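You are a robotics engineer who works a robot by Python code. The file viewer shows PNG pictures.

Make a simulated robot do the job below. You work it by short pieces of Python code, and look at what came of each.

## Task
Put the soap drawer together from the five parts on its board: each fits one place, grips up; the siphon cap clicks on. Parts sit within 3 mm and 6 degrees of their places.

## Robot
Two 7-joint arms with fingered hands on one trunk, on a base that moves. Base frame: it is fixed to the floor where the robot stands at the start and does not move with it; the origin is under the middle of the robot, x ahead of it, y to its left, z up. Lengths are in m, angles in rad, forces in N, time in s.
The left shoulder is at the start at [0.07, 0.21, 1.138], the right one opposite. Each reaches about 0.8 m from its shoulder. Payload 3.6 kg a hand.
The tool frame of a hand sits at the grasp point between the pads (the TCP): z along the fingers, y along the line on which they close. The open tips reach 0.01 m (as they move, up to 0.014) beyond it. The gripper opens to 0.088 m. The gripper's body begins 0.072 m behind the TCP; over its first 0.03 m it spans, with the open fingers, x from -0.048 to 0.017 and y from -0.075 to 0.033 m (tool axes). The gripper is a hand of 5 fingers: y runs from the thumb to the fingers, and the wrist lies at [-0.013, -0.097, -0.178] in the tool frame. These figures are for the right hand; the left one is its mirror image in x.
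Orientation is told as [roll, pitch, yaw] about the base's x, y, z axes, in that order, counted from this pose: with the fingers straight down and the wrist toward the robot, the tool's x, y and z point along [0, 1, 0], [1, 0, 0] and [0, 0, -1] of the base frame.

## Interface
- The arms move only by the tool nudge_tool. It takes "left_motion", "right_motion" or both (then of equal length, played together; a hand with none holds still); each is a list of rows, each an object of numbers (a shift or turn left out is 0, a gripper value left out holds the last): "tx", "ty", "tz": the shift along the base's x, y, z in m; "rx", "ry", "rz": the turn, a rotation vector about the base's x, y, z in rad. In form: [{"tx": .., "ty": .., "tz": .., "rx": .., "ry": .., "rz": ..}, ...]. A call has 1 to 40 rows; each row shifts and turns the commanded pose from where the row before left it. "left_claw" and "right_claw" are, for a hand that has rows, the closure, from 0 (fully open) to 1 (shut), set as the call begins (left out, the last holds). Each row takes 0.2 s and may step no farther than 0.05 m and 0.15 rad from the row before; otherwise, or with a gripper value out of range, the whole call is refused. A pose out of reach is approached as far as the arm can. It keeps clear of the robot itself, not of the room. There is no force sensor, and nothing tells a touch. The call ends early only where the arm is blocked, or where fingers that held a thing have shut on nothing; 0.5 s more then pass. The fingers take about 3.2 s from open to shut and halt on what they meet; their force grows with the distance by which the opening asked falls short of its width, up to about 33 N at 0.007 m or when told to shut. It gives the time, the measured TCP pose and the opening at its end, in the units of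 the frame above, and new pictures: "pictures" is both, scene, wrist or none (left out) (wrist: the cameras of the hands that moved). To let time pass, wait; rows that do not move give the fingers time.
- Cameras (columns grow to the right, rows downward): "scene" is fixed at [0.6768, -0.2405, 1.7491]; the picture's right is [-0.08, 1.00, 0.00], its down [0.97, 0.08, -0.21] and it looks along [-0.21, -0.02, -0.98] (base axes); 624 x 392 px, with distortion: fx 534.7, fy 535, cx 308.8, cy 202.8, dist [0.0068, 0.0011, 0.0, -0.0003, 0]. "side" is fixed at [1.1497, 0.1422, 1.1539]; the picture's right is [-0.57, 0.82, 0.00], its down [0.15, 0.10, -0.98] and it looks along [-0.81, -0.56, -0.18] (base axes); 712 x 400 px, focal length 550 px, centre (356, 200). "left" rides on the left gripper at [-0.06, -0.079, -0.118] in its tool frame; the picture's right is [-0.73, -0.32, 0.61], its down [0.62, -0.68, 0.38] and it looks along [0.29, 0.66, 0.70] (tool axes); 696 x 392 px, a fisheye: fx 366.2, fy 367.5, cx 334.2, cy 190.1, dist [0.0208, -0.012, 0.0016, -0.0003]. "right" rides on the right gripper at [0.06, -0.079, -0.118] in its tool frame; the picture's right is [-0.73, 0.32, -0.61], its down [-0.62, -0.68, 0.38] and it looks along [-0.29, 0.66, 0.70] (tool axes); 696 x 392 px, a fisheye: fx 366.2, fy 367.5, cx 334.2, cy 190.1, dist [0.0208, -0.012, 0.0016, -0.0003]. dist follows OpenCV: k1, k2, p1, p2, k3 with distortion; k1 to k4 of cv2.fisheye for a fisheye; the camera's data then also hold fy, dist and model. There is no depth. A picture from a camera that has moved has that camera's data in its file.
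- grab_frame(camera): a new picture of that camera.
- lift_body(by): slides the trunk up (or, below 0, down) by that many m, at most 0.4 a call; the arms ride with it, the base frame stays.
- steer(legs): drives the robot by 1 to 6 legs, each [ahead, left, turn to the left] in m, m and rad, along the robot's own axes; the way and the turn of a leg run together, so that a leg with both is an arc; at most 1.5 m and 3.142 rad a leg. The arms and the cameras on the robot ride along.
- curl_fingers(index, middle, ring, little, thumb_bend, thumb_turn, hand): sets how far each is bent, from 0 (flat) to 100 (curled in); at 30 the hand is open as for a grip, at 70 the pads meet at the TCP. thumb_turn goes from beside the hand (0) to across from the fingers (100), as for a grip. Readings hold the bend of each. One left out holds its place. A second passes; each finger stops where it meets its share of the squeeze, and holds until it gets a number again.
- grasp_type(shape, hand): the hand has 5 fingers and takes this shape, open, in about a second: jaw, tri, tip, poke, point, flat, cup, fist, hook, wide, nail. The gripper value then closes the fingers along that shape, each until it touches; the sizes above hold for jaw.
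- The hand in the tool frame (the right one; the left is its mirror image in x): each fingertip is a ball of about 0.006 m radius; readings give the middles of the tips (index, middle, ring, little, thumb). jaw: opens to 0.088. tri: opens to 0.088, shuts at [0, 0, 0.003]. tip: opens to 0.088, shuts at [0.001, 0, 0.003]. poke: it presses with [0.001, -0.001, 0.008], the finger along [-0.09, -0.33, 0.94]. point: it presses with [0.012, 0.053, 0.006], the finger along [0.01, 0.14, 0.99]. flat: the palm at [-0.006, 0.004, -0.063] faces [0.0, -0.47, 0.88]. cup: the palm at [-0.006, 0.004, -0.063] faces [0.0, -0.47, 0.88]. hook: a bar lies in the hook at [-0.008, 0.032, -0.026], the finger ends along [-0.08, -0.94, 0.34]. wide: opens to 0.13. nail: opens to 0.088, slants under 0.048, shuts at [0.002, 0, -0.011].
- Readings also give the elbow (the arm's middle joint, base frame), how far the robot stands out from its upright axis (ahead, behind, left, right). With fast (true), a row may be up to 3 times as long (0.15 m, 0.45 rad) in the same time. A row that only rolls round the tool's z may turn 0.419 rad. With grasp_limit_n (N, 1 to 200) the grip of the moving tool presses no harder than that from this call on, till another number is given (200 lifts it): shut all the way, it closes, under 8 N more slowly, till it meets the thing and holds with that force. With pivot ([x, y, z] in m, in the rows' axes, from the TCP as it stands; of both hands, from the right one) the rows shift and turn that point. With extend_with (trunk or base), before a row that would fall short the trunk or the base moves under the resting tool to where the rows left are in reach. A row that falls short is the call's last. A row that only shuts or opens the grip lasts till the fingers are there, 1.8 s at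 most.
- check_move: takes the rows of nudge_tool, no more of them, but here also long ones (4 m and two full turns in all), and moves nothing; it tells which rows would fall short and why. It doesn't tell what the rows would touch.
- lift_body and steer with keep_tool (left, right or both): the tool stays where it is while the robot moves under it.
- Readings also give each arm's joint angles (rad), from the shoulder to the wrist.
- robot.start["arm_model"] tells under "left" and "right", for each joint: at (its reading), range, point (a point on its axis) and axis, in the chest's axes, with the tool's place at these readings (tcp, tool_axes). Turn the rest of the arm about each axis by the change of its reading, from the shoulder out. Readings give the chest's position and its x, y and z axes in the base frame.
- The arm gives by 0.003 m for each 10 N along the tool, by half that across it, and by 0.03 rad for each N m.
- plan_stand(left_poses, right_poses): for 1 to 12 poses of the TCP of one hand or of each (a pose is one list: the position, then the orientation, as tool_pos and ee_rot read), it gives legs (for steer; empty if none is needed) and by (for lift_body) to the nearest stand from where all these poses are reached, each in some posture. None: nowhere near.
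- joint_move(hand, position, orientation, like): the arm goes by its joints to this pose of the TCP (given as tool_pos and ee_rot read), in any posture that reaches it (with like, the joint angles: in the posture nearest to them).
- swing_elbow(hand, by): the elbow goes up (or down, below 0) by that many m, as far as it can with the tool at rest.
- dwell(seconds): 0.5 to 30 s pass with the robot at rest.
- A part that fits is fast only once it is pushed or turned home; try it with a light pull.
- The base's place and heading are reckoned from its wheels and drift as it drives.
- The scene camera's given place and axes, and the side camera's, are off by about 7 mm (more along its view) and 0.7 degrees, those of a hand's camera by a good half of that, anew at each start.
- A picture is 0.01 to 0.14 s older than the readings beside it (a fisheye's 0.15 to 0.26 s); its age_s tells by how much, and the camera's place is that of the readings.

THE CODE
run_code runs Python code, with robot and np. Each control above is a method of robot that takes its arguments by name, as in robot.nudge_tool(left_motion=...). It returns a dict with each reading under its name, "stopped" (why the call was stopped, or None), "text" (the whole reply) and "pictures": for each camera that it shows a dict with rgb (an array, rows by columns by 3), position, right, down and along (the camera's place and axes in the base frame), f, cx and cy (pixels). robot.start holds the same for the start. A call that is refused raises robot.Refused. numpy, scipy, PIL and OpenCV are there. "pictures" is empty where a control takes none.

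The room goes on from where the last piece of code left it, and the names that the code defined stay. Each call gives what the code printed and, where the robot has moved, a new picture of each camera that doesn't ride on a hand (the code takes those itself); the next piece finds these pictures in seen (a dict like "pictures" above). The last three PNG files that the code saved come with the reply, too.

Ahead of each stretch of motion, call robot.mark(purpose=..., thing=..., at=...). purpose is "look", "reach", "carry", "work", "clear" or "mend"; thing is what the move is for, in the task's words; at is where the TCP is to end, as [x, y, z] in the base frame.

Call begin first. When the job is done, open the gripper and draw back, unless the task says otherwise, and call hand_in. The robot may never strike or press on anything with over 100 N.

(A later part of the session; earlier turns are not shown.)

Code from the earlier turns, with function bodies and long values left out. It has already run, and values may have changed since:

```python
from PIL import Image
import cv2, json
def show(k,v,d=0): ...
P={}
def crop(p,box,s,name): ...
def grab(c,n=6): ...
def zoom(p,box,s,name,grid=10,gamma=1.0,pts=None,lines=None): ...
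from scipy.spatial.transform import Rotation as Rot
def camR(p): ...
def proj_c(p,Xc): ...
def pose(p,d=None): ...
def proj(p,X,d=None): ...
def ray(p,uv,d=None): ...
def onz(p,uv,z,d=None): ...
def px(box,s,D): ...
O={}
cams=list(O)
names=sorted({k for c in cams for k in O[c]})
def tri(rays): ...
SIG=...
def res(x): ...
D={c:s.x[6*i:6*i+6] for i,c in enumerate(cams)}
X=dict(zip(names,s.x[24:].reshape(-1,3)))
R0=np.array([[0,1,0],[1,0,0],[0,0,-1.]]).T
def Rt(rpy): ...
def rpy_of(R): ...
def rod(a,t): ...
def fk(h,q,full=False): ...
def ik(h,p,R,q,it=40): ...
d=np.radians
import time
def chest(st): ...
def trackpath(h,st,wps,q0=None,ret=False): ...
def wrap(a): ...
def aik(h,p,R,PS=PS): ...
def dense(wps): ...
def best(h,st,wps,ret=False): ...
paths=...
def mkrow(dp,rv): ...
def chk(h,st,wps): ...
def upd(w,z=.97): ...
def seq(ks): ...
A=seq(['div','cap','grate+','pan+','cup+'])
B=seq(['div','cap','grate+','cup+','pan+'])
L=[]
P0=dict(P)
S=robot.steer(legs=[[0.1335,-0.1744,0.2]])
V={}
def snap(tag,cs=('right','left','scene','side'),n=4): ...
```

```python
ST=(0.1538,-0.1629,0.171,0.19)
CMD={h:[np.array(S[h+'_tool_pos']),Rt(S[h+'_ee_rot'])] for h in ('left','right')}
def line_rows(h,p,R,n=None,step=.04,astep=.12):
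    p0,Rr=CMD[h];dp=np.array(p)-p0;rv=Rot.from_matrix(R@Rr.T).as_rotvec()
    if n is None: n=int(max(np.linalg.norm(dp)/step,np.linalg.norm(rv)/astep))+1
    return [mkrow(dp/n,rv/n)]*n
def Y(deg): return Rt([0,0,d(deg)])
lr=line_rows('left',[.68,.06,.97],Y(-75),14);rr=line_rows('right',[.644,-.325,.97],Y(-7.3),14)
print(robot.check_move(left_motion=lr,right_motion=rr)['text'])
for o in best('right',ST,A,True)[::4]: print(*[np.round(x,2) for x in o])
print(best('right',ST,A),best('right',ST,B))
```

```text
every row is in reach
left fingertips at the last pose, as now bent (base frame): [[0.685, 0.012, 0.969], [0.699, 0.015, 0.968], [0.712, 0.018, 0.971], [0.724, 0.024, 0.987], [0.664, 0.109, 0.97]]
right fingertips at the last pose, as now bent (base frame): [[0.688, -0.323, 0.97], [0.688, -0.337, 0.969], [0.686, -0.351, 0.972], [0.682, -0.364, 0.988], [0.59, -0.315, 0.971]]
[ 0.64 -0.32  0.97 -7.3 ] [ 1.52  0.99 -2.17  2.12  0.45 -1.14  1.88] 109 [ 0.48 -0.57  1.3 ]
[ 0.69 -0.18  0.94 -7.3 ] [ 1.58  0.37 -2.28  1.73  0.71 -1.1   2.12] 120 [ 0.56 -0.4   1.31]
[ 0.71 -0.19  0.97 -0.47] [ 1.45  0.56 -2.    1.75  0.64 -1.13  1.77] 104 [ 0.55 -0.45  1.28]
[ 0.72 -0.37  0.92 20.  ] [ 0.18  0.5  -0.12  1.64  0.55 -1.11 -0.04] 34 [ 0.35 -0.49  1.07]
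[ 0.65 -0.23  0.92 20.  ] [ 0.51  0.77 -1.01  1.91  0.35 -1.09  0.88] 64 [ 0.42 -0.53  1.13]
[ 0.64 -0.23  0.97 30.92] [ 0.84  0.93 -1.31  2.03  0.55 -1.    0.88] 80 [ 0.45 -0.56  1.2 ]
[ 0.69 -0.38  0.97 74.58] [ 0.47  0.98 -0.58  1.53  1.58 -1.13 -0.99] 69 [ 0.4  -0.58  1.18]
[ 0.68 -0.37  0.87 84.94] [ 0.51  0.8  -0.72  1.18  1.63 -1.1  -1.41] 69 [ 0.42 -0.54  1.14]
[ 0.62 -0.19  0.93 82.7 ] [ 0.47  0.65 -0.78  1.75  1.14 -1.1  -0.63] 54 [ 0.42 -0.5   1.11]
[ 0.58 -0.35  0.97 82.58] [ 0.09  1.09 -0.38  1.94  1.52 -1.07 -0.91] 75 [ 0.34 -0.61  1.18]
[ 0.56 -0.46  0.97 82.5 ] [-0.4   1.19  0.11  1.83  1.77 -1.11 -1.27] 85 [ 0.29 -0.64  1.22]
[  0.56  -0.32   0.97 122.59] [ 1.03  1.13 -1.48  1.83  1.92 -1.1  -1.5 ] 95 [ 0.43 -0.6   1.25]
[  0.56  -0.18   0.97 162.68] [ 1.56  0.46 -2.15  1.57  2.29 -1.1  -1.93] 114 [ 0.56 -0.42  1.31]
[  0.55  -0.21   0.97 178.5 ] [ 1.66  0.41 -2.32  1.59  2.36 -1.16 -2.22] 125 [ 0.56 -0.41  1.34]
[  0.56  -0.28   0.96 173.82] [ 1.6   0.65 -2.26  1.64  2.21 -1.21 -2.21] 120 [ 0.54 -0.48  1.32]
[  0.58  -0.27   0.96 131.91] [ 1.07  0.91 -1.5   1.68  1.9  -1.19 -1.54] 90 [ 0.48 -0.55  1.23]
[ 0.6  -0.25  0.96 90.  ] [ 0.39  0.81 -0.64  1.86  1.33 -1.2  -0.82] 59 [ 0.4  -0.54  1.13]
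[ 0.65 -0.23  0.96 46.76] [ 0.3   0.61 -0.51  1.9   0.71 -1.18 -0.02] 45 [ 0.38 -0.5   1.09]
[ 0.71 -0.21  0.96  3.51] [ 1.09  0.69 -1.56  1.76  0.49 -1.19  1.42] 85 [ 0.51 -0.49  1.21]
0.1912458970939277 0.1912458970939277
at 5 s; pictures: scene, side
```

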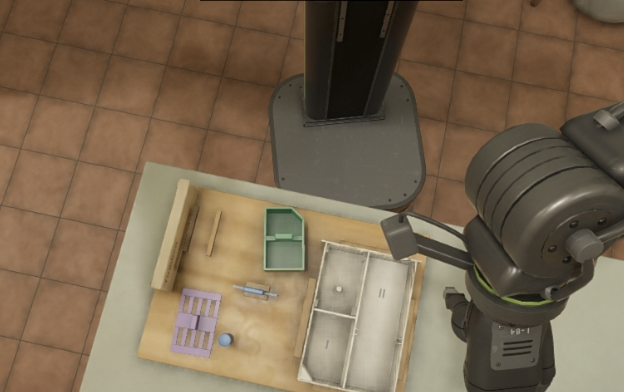

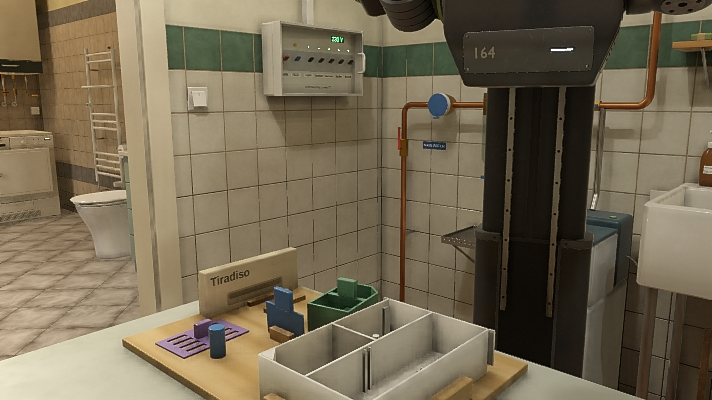

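```python
def chk2(wps,y0):
    p=np.array(S['right_tool_pos']);y=d(y0);rows=[]
    for w in wps:
        q=np.array(w[:3]);yy=d(w[3]);n=int(abs(yy-y)/2.5)+1
        rows+=[mkrow((q-p)/n,[0,0,(yy-y)/n])]*n;p=q;y=yy
    return robot.check_move(right_motion=rows)['text'].split('\n')[0]
tA=chk2(A,9.85);print(tA);print(chk2(B,9.85))
def st(h='right'):
    print('t',S['t'],S['stopped'],'pos',S[h+'_tool_pos'],'rot',np.degrees(S[h+'_ee_rot']).round(2),'open',S[h+'_opening'],'q',S[h+'_joint angles'],'chest',S['chest position'])
def apply(h,rows):
    for r in rows:
        CMD[h][0]=CMD[h][0]+[r['tx'],r['ty'],r['tz']];CMD[h][1]=Rot.from_rotvec([r['rx'],r['ry'],r['rz']]).as_matrix()@CMD[h][1]
robot.mark(purpose='reach',thing='blue divider',at=[.644,-.325,.97])
S=robot.grasp_type(shape='tri',hand='right');print(S['right_bend'],S['right_fingertips'])
if tA.startswith('every'):
    S=robot.nudge_tool(left_motion=lr,right_motion=rr,right_claw=0.55);apply('left',lr);apply('right',rr);st();st('left');print(S['right_bend'],S['right_fingertips'])
    snap(2)
    zoom(V[2,'right'],(0,0,696,392),2,'a.png',50);zoom(V[2,'left'],(0,0,696,392),2,'b.png',50)
```

```text
every row is in reach
every row is in reach
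[31.0, 30.0, 92.0, 93.0, 30.0, 97.0] [[0.006, 0.0489, 0.0016], [-0.0068, 0.0503, 0.0023], [-0.0214, -0.0054, -0.0423], [-0.0304, -0.0086, -0.048], [-0.0003, -0.0499, 0.0011]]
t 10.8 None pos [0.6379, -0.3211, 0.9692] rot [-0.06  0.06 -7.28] open 0.0388 q [0.456, 0.976, -0.904, 2.143, 0.314, -1.393, 1.314] chest [0.1513, -0.16, 1.3286]
t 10.8 None pos [0.6775, 0.0602, 0.9697] rot [ -0.46  -0.06 -74.83] open 0.0877 q [1.253, 0.621, -1.627, 1.222, 2.023, -0.897, -1.147] chest [0.1513, -0.16, 1.3286]
[52.0, 53.0, 95.0, 96.0, 52.0, 100.0] [[0.0068, 0.0263, 0.003], [-0.0076, 0.025, 0.0027], [-0.0215, -0.0058, -0.0469], [-0.0313, -0.0075, -0.0518], [0.0, -0.0262, 0.0021]]
at 11 s; pictures: scene, side, a.png, b.png
```

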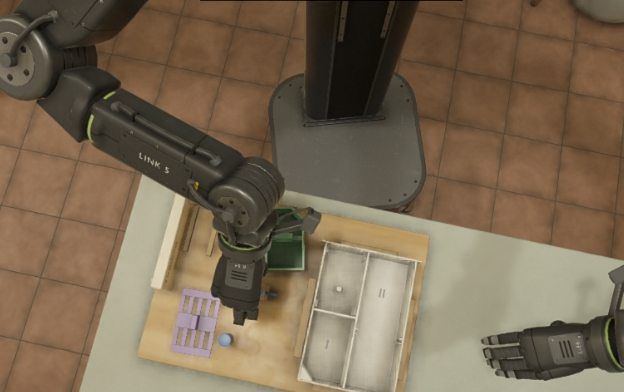

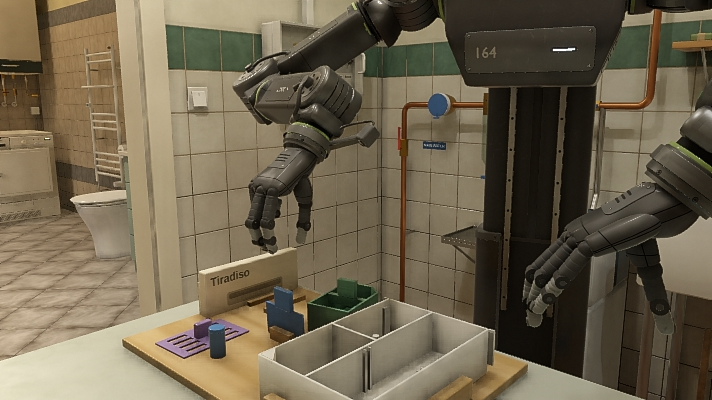

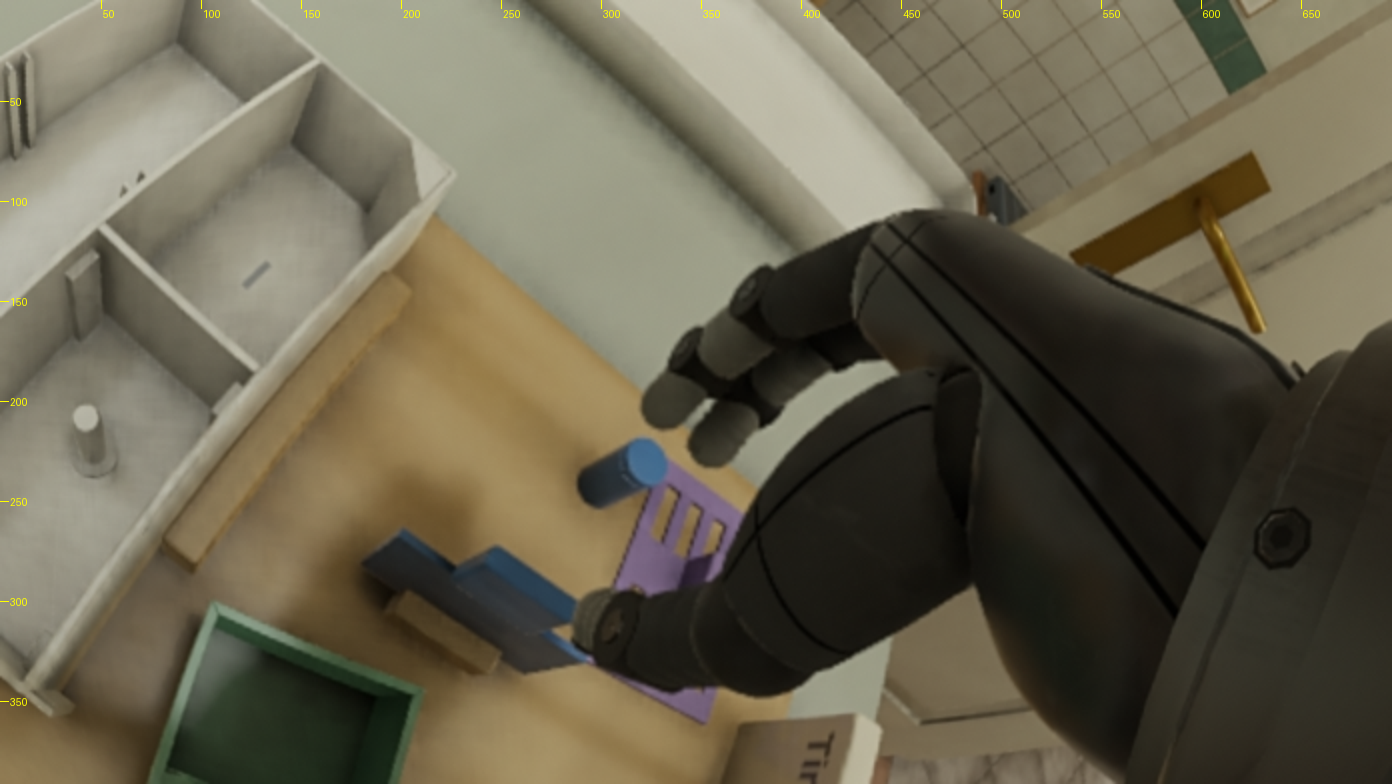

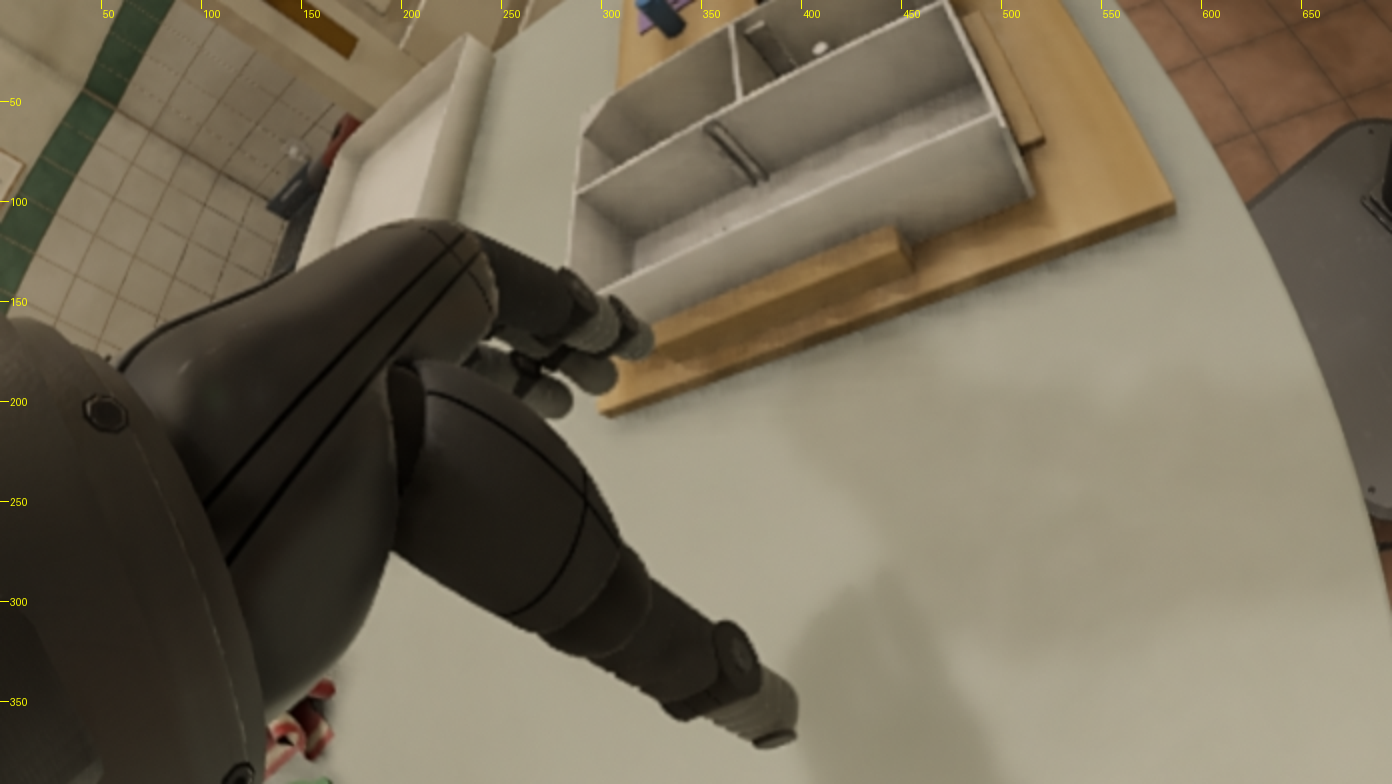

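```python
XA=np.array([X[n] for n in names])
zoom(V[2,'right'],(0,0,260,240),5.5,'a.png',20,.8,pts=proj(V[2,'right'],XA,D['right']))
zoom(V[2,'right'],(0,170,400,392),4,'b.png',20,.6,pts=proj(V[2,'right'],XA,D['right']))
zoom(V[2,'left'],(270,0,600,170),4.8,'c.png',20,.8,pts=proj(V[2,'left'],XA,D['left']))
```

```text
at 11 s; pictures: a.png, b.png, c.png
```

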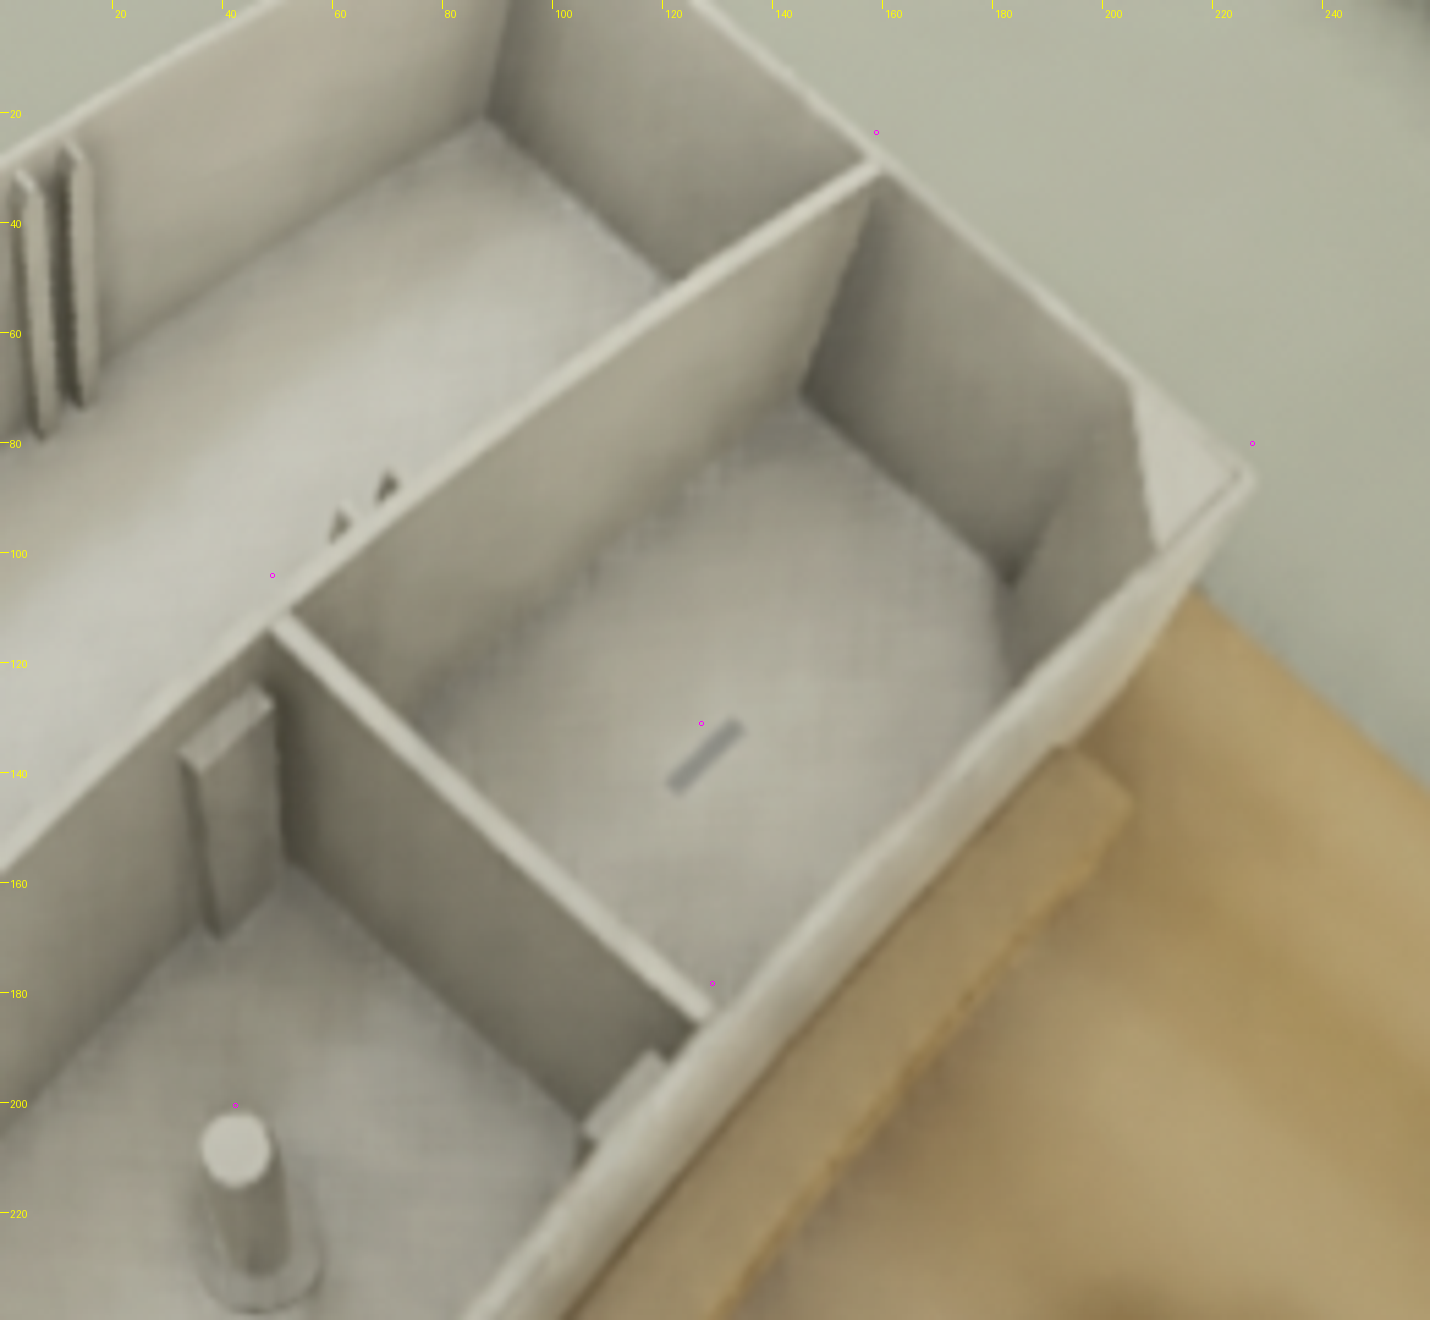

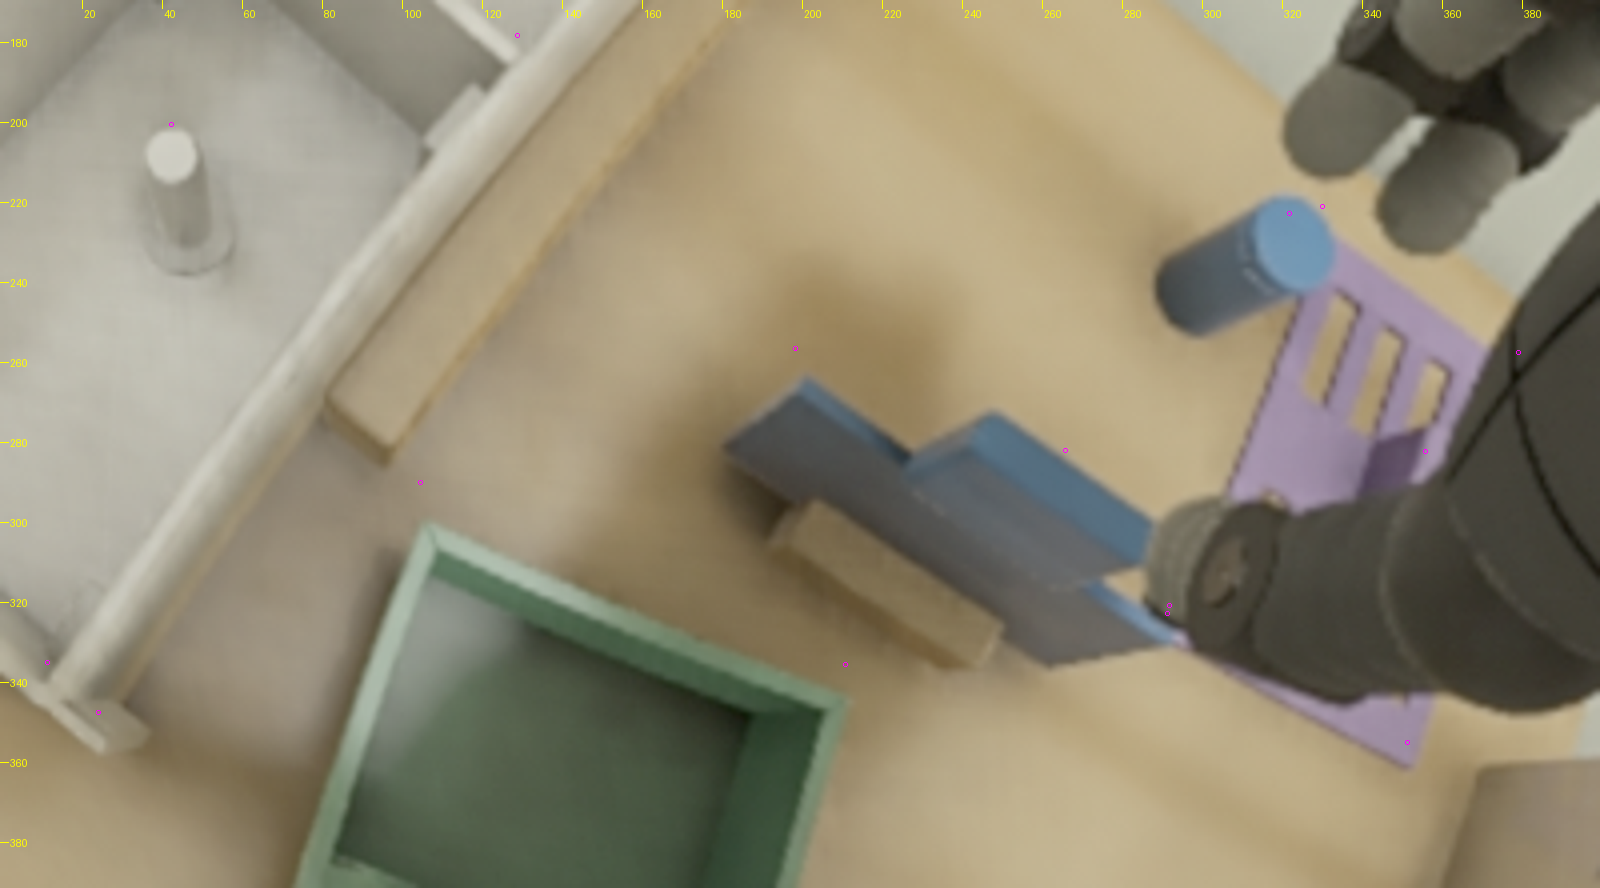

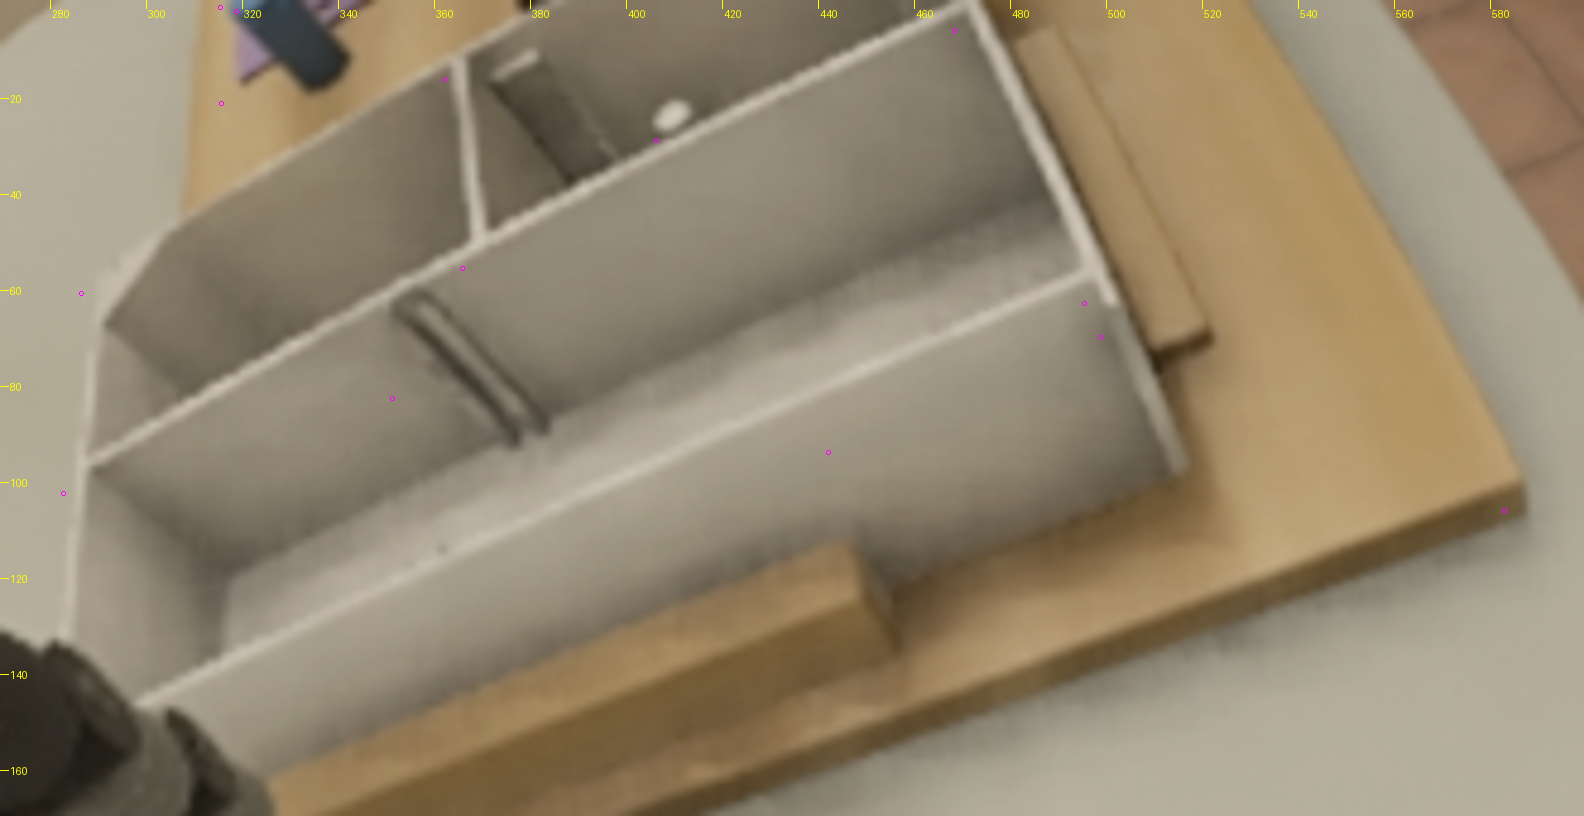

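```python
for c in P0: V[0,c]=P0[c]; V[0,c]['S']=robot.start
OB={(0,c):O[c] for c in O}
OB[2,'right']={**px((0,0),5.5,dict(bM=(882,161),bRo=(1259,481),cM=(272,612),cR=(712,1022),post=(236,1149),I=(706,756),chB=(1131,389),chR=(1156,548),flo1=(801,392),flo2=(485,117),rLn=(27,183),rLf=(76,156),led=(228,727))),
 **px((0,170),4,dict(fR=(52,690),flR=(106,748),cD=(427,520),cE=(849,700),cap=(1293,243),g2=(1411,765),dL=(802,384),dR=(1178,638),tip0=(1333,129),tip1=(1423,206)))}
OB[2,'left']=px((270,0),4.8,dict(cR=(459,56),cM=(480,242),bM=(84,467),fM=(970,3),fL=(1097,268),flL=(1112,303),post=(672,116),bdNL=(1523,478),chB=(104,324),chR=(168,236)))
OB[0,'scene'].update(px((290,232),8,dict(rLn=(872,856),rLf=(865,891),rMn=(548,778),rMf=(540,818))))
OB[0,'side'].update(px((250,285),6,dict(rMn=(722,374),rMf=(695,389))))
OB[0,'right'].update(px((10,0),4.4,dict(led=(591,250))))
OB[0,'left'].update(px((390,20),5,dict(chB=(490,120),chR=(598,116),flo2=(163,513),led=(607,577))))
# variables: value, prior mean, sigma
PR={};MU={};SG={}
def var(k,v,s): PR[k]=np.atleast_1d(np.array(v,float));MU[k]=PR[k].copy();SG[k]=np.ones(len(PR[k]))*s
for k,v in dict(W=.150,L=.220,vm=-.004,uc=.109,ch=.02,fl=.082,zf=-.052,pu=.07,pv=-.039,pz=-.018,ru=.132,rg=.008,rd=.004,rz=-.002,Iu=.16,IIu=.06,IIv=.035,lu=.099,lz=-.008).items(): var(k,v,.005)
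var('t',.0025,.0002);var('pr',.004,.001)
for k,v in dict(cl=.103,cw=.065,chh=.044,cc=.02,ctz=.068,ctl=.028,ctt=.008,gl=.103,gw=.065,gtz=.025,gtl=.022,gtt=.008,dw=.073,dh=.047,dtz=.073,dtl=.032,dtt=.007,dt=.003,kr=.0105,kh=.039,pw=.179,pt=.016,ph=.07).items(): var(k,v,.003)
var('gh',.003,.0005);var('zb',.833,.005);var('H',.055,.002);var('ct',.002,.0005)
FL=[.01,.01,.0001,.0003,.0003,.05]
var('drawer@0',[.565,-.1434,0,0,0,d(-7.4)],FL);var('cup@0',[.554,-.286,0,0,0,d(184.3)],FL);var('grate@0',[.70,-.421,0,0,0,d(-4.7)],FL)
var('div@0',[.643,-.325,0,0,0,d(-7.5)],[.01,.01,.0001,.003,.02,.05]);var('cap@0',[.7228,-.3661,0,0,0,0],[.01,.01,.0001,.0003,.0003,.001]);var('pan@0',[.5624,-.4655,0,0,0,d(-97.5)],FL)
var('bdNL',X['bdNL'][:2],.01);var('bdFR',X['bdFR'][:2],.01)
for c in cams: var('cam_'+c,np.zeros(6),np.array(SIG[c]))
var('drift',np.zeros(6),np.array([.008,.008,.0005,.001,.001,.015]))
for k in V:
    if k[1] in('left','right'): var(('n',)+k,np.zeros(6),np.array([.0007]*3+[.002]*3))
def RV(v): return cv2.Rodrigues(np.asarray(v,float))[0]
def toolpose(tag,h='right'):
    s=V[tag,h]['S'];n=PR['n',tag,h]
    if 'Rt' not in V[tag,h]: V[tag,h]['Rt']=Rt(s[h+'_ee_rot'])
    R=RV(n[3:])@V[tag,h]['Rt'];t=np.array(s[h+'_tool_pos'])+n[:3]
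    if tag==0: Rd=RV(PR['drift'][3:]);R=Rd@R;t=Rd@t+PR['drift'][:3]
    return R,t
HE={}
for h in ('left','right'):
    Rs=[];ts=[]
    for tag in (0,1,2):
        p=V[tag,h];R=Rt(p['S'][h+'_ee_rot']);Rs.append(R.T@camR(p));ts.append(R.T@(np.array(p['position'])-p['S'][h+'_tool_pos']))
    HE[h]=(Rot.from_matrix(Rs).mean().as_matrix(),np.mean(ts,0));print(np.array(ts),Rot.from_matrix(Rs).as_rotvec())
FIX={c:pose(P0[c]) for c in ('scene','side')}
def campose(k):
    tag,c=k
    if c in FIX: Rd=RV(PR['drift'][3:]);R=Rd@FIX[c][0];t=Rd@FIX[c][1]+PR['drift'][:3]
    else: Rr,tt=toolpose(tag,c);R=Rr@HE[c][0];t=tt+Rr@HE[c][1]
    e=PR['cam_'+c];return R@RV(e[3:]),t+R@e[:3]
def pj(k,Xw,cp=None):
    R,t=cp or campose(k);return proj_c(V[k],(np.atleast_2d(Xw)-t)@R)
def objpose(name,tag=None):
    v=PR[name];R=RV([0,0,v[5]])@RV([v[3],v[4],0])
    if '@h' in name:
        Rr,tt=toolpose(tag);Rh=Rr@R0.T;return Rh@R,tt+Rh@(v[:3]+R@[0,0,-GZ[name]])
    return R,v[:3]+[0,0,PR['zb'][0]]
GZ={}
class G:
    def __getattr__(s,k): return PR[k][0]
g=G()
def points():
    t=g.t;w=g.W/2-t/2;H=g.H;o={}
    def add(n,Dd):
        R,tt=objpose(n)
        for k,v in Dd.items(): o[k]=R@np.array(v)+tt
    add('drawer@0',dict(flR=(t/2,-g.fl,H),flL=(t/2,g.fl,H),fR=(t/2,-w,H),fL=(t/2,w,H),fM=(t/2,g.vm,H),cR=(g.uc,-w,H),cM=(g.uc,g.vm,H),bRo=(g.L,-g.W/2,H),bM=(g.L-t/2,g.vm,H),post=(g.pu,g.pv,H+g.pz),I=(g.Iu,(g.vm-w)/2,H+g.zf),II=(g.IIu,g.IIv,H+g.zf),
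      chB=(g.L-t,-w+t/2+g.ch,H),chR=(g.L-t-g.ch,-w+t/2,H),flo1=(g.L-t,g.vm-t/2,H+g.zf),flo2=(g.L-t,w-t/2,H+g.zf),rLn=(g.ru-g.rg/2,w-t/2-g.rd,H+g.rz),rLf=(g.ru+g.rg/2,w-t/2-g.rd,H+g.rz),rMn=(g.ru-g.rg/2,g.vm+t/2+g.rd,H+g.rz),rMf=(g.ru+g.rg/2,g.vm+t/2+g.rd,H+g.rz),led=(g.lu,g.vm-t/2-.002,H+g.lz)))
    a,b=g.cl/2,g.cw/2;add('cup@0',dict(cA=(a,b,g.chh),cB=(a,-b+g.cc,g.chh),cC=(a-g.cc,-b,g.chh),cD=(-a,-b,g.chh),cE=(-a,b,g.chh),cG=(0,0,g.ctz)))
    a,b=g.gl/2,g.gw/2;add('grate@0',dict(g1=(-a,-b,g.gh),g2=(-a,b,g.gh),g3=(a,b,g.gh),g4=(a,-b,g.gh),gG=(0,0,g.gtz)))
    add('div@0',dict(dL=(0,g.dw/2,g.dh),dR=(0,-g.dw/2,g.dh),dG=(0,0,g.dtz)));add('cap@0',dict(cap=(0,0,g.kh)))
    a,b=g.pt/2,g.pw/2;add('pan@0',dict(p1=(a,-b,g.ph),p2=(-a,-b,g.ph),p3=(-a,b,g.ph),p4=(a,b,g.ph)))
    for k in('bdNL','bdFR'): o[k]=np.r_[PR[k],g.zb]
    return o
def res_pts(sig=.6):
    o=points();r=[]
    for k,ob in OB.items():
        Xs=[]
        for n in ob:
            if n.startswith('tip'): R,t=toolpose(k[0]);Xs.append(R@V[k]['S']['right_fingertips'][int(n[3])]+t)
            else: Xs.append(o[n])
        r.append(((pj(k,np.array(Xs))-np.array(list(ob.values())))/sig).ravel())
    return np.concatenate(r)
def solve(fun,free,cov=False):
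    n=np.cumsum([0]+[len(PR[k]) for k in free]);mu=np.concatenate([MU[k] for k in free]);sg=np.concatenate([SG[k] for k in free])
    def f(z):
        x=mu+z*sg
        for i,k in enumerate(free): PR[k]=x[n[i]:n[i+1]].copy()
        r=fun();r=r/np.sqrt(np.sqrt(1+(r/1.5)**2))
        return np.r_[r,z]
    z=(np.concatenate([PR[k] for k in free])-mu)/sg
    for it in range(6):
        r=f(z);J=np.array([(f(z+1e-4*e)-r)/1e-4 for e in np.eye(len(z))]).T
        dz=-np.linalg.solve(J.T@J,J.T@r);a=1
        while a>.05 and (f(z+a*dz)**2).sum()>(r**2).sum(): a/=2
        z=z+a*dz
        if (r**2).sum()-(f(z)**2).sum()<.05: break
    r=f(z);sd=np.sqrt(np.diag(np.linalg.inv(J.T@J)))*sg
    return np.sqrt(np.mean(r**2)),{k:sd[n[i]:n[i+1]] for i,k in enumerate(free)}
t0=time.time()
for i in range(2): rms,sd=solve(res_pts,list(PR))
print(rms,time.time()-t0)
def dump(sd):
    print(' '.join(f"{k}={PR[k][0]*1e3:.1f}({sd[k][0]*1e3:.1f})" for k in sd if len(PR[k])==1))
    for k in sd:
        if len(PR[k])>1: print(k,PR[k],sd[k])
dump(sd)
```

```text
[[-0.0585 -0.0767 -0.1193]
 [-0.0594 -0.0804 -0.1181]
 [-0.0587 -0.0807 -0.118 ]] [[-0.6892 -0.7984 -2.3745]
 [-0.6822 -0.7974 -2.3753]
 [-0.6884 -0.7964 -2.3747]]
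[[ 0.0603 -0.0791 -0.1157]
 [ 0.0603 -0.0798 -0.1166]
 [ 0.0599 -0.0777 -0.1182]] [[-0.6858  0.7987  2.3761]
 [-0.6841  0.7964  2.3777]
 [-0.6859  0.7975  2.377 ]]
0.8766908722402968 1.045767068862915
W=148.3(0.5) L=217.7(0.7) vm=-3.8(0.2) uc=109.0(0.4) ch=19.1(0.3) fl=81.8(0.3) zf=-48.9(0.6) pu=69.3(0.4) pv=-38.4(0.3) pz=-18.4(0.5) ru=128.9(0.5) rg=7.3(0.5) rd=3.9(0.5) rz=-1.2(0.5) Iu=158.5(0.7) IIu=58.9(0.6) IIv=35.0(0.5) lu=99.3(0.6) lz=-8.1(0.9) t=2.6(0.2) pr=4.0(1.0) cl=103.5(0.5) cw=64.8(0.4) chh=45.0(0.5) cc=19.5(0.5) ctz=68.9(0.8) ctl=28.0(3.0) ctt=8.0(3.0) gl=103.8(0.7) gw=64.8(0.7) gtz=24.3(0.9) gtl=22.0(3.0) gtt=8.0(3.0) dw=72.4(0.5) dh=47.6(0.6) dtz=73.2(0.7) dtl=32.0(3.0) dtt=7.0(3.0) dt=3.0(3.0) kr=10.5(3.0) kh=38.5(0.8) pw=178.6(0.8) pt=16.2(0.6) ph=69.5(0.7) gh=3.3(0.4) zb=832.0(1.5) H=56.0(0.5) ct=2.0(0.5)
drawer@0 [ 0.5586 -0.147   0.      0.     -0.     -0.137 ] [0.001  0.001  0.0001 0.0003 0.0003 0.0028]
cup@0 [ 0.5471 -0.2888  0.     -0.     -0.      3.2133] [0.001  0.0011 0.0001 0.0003 0.0003 0.0046]
grate@0 [ 0.6911 -0.4242  0.      0.      0.     -0.0816] [0.0013 0.0012 0.0001 0.0003 0.0003 0.0061]
div@0 [ 0.6345 -0.3281  0.     -0.0001  0.018  -0.1322] [0.0013 0.0011 0.0001 0.0029 0.0152 0.007 ]
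cap@0 [ 0.7145 -0.3692 -0.      0.     -0.     -0.    ] [0.0013 0.0012 0.0001 0.0003 0.0003 0.001 ]
pan@0 [ 0.5544 -0.4678 -0.     -0.      0.     -1.7063] [0.0013 0.0013 0.0001 0.0003 0.0003 0.0045]
bdNL [ 0.5183 -0.0423] [0.0011 0.0012]
bdFR [ 0.7527 -0.5151] [0.0016 0.0015]
cam_scene [-0.     -0.0002  0.0067  0.0025  0.005  -0.0011] [0.0029 0.003  0.0021 0.0036 0.0033 0.0026]
cam_side [ 0.0003  0.0018  0.0036 -0.0063  0.0022  0.003 ] [0.002  0.0021 0.0024 0.0024 0.0027 0.0018]
cam_left [ 0.002   0.0015 -0.0048 -0.0063 -0.0029 -0.0046] [0.0012 0.0012 0.0016 0.0026 0.0026 0.0026]
cam_right [ 0.001   0.0011  0.0018 -0.009  -0.0017  0.0036] [0.0005 0.0005 0.0016 0.0025 0.0023 0.0023]
drift [-0.0016  0.0015 -0.0001  0.0003  0.0005 -0.0058] [0.0014 0.0021 0.0005 0.0009 0.0008 0.0025]
('n', 1, 'right') [0. 0. 0. 0. 0. 0.] [0.0007 0.0007 0.0007 0.002  0.002  0.002 ]
('n', 1, 'left') [0. 0. 0. 0. 0. 0.] [0.0007 0.0007 0.0007 0.002  0.002  0.002 ]
('n', 2, 'right') [ 0.0004 -0.0003  0.0005  0.0003 -0.0002 -0.0007] [0.0007 0.0007 0.0006 0.0018 0.0019 0.0018]
('n', 2, 'left') [-0.0001  0.0004 -0.0003  0.0004 -0.0004  0.0004] [0.0007 0.0007 0.0006 0.0018 0.0019 0.0018]
('n', 0, 'left') [ 0.0002 -0.0001  0.0003 -0.0001 -0.0001  0.0016] [0.0007 0.0007 0.0006 0.0019 0.0018 0.0018]
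('n', 0, 'right') [-0.0001  0.0001 -0.0004 -0.0002  0.0018 -0.0009] [0.0007 0.0007 0.0006 0.0017 0.0018 0.0018]
at 11 s; pictures: none, as the robot has not moved
```

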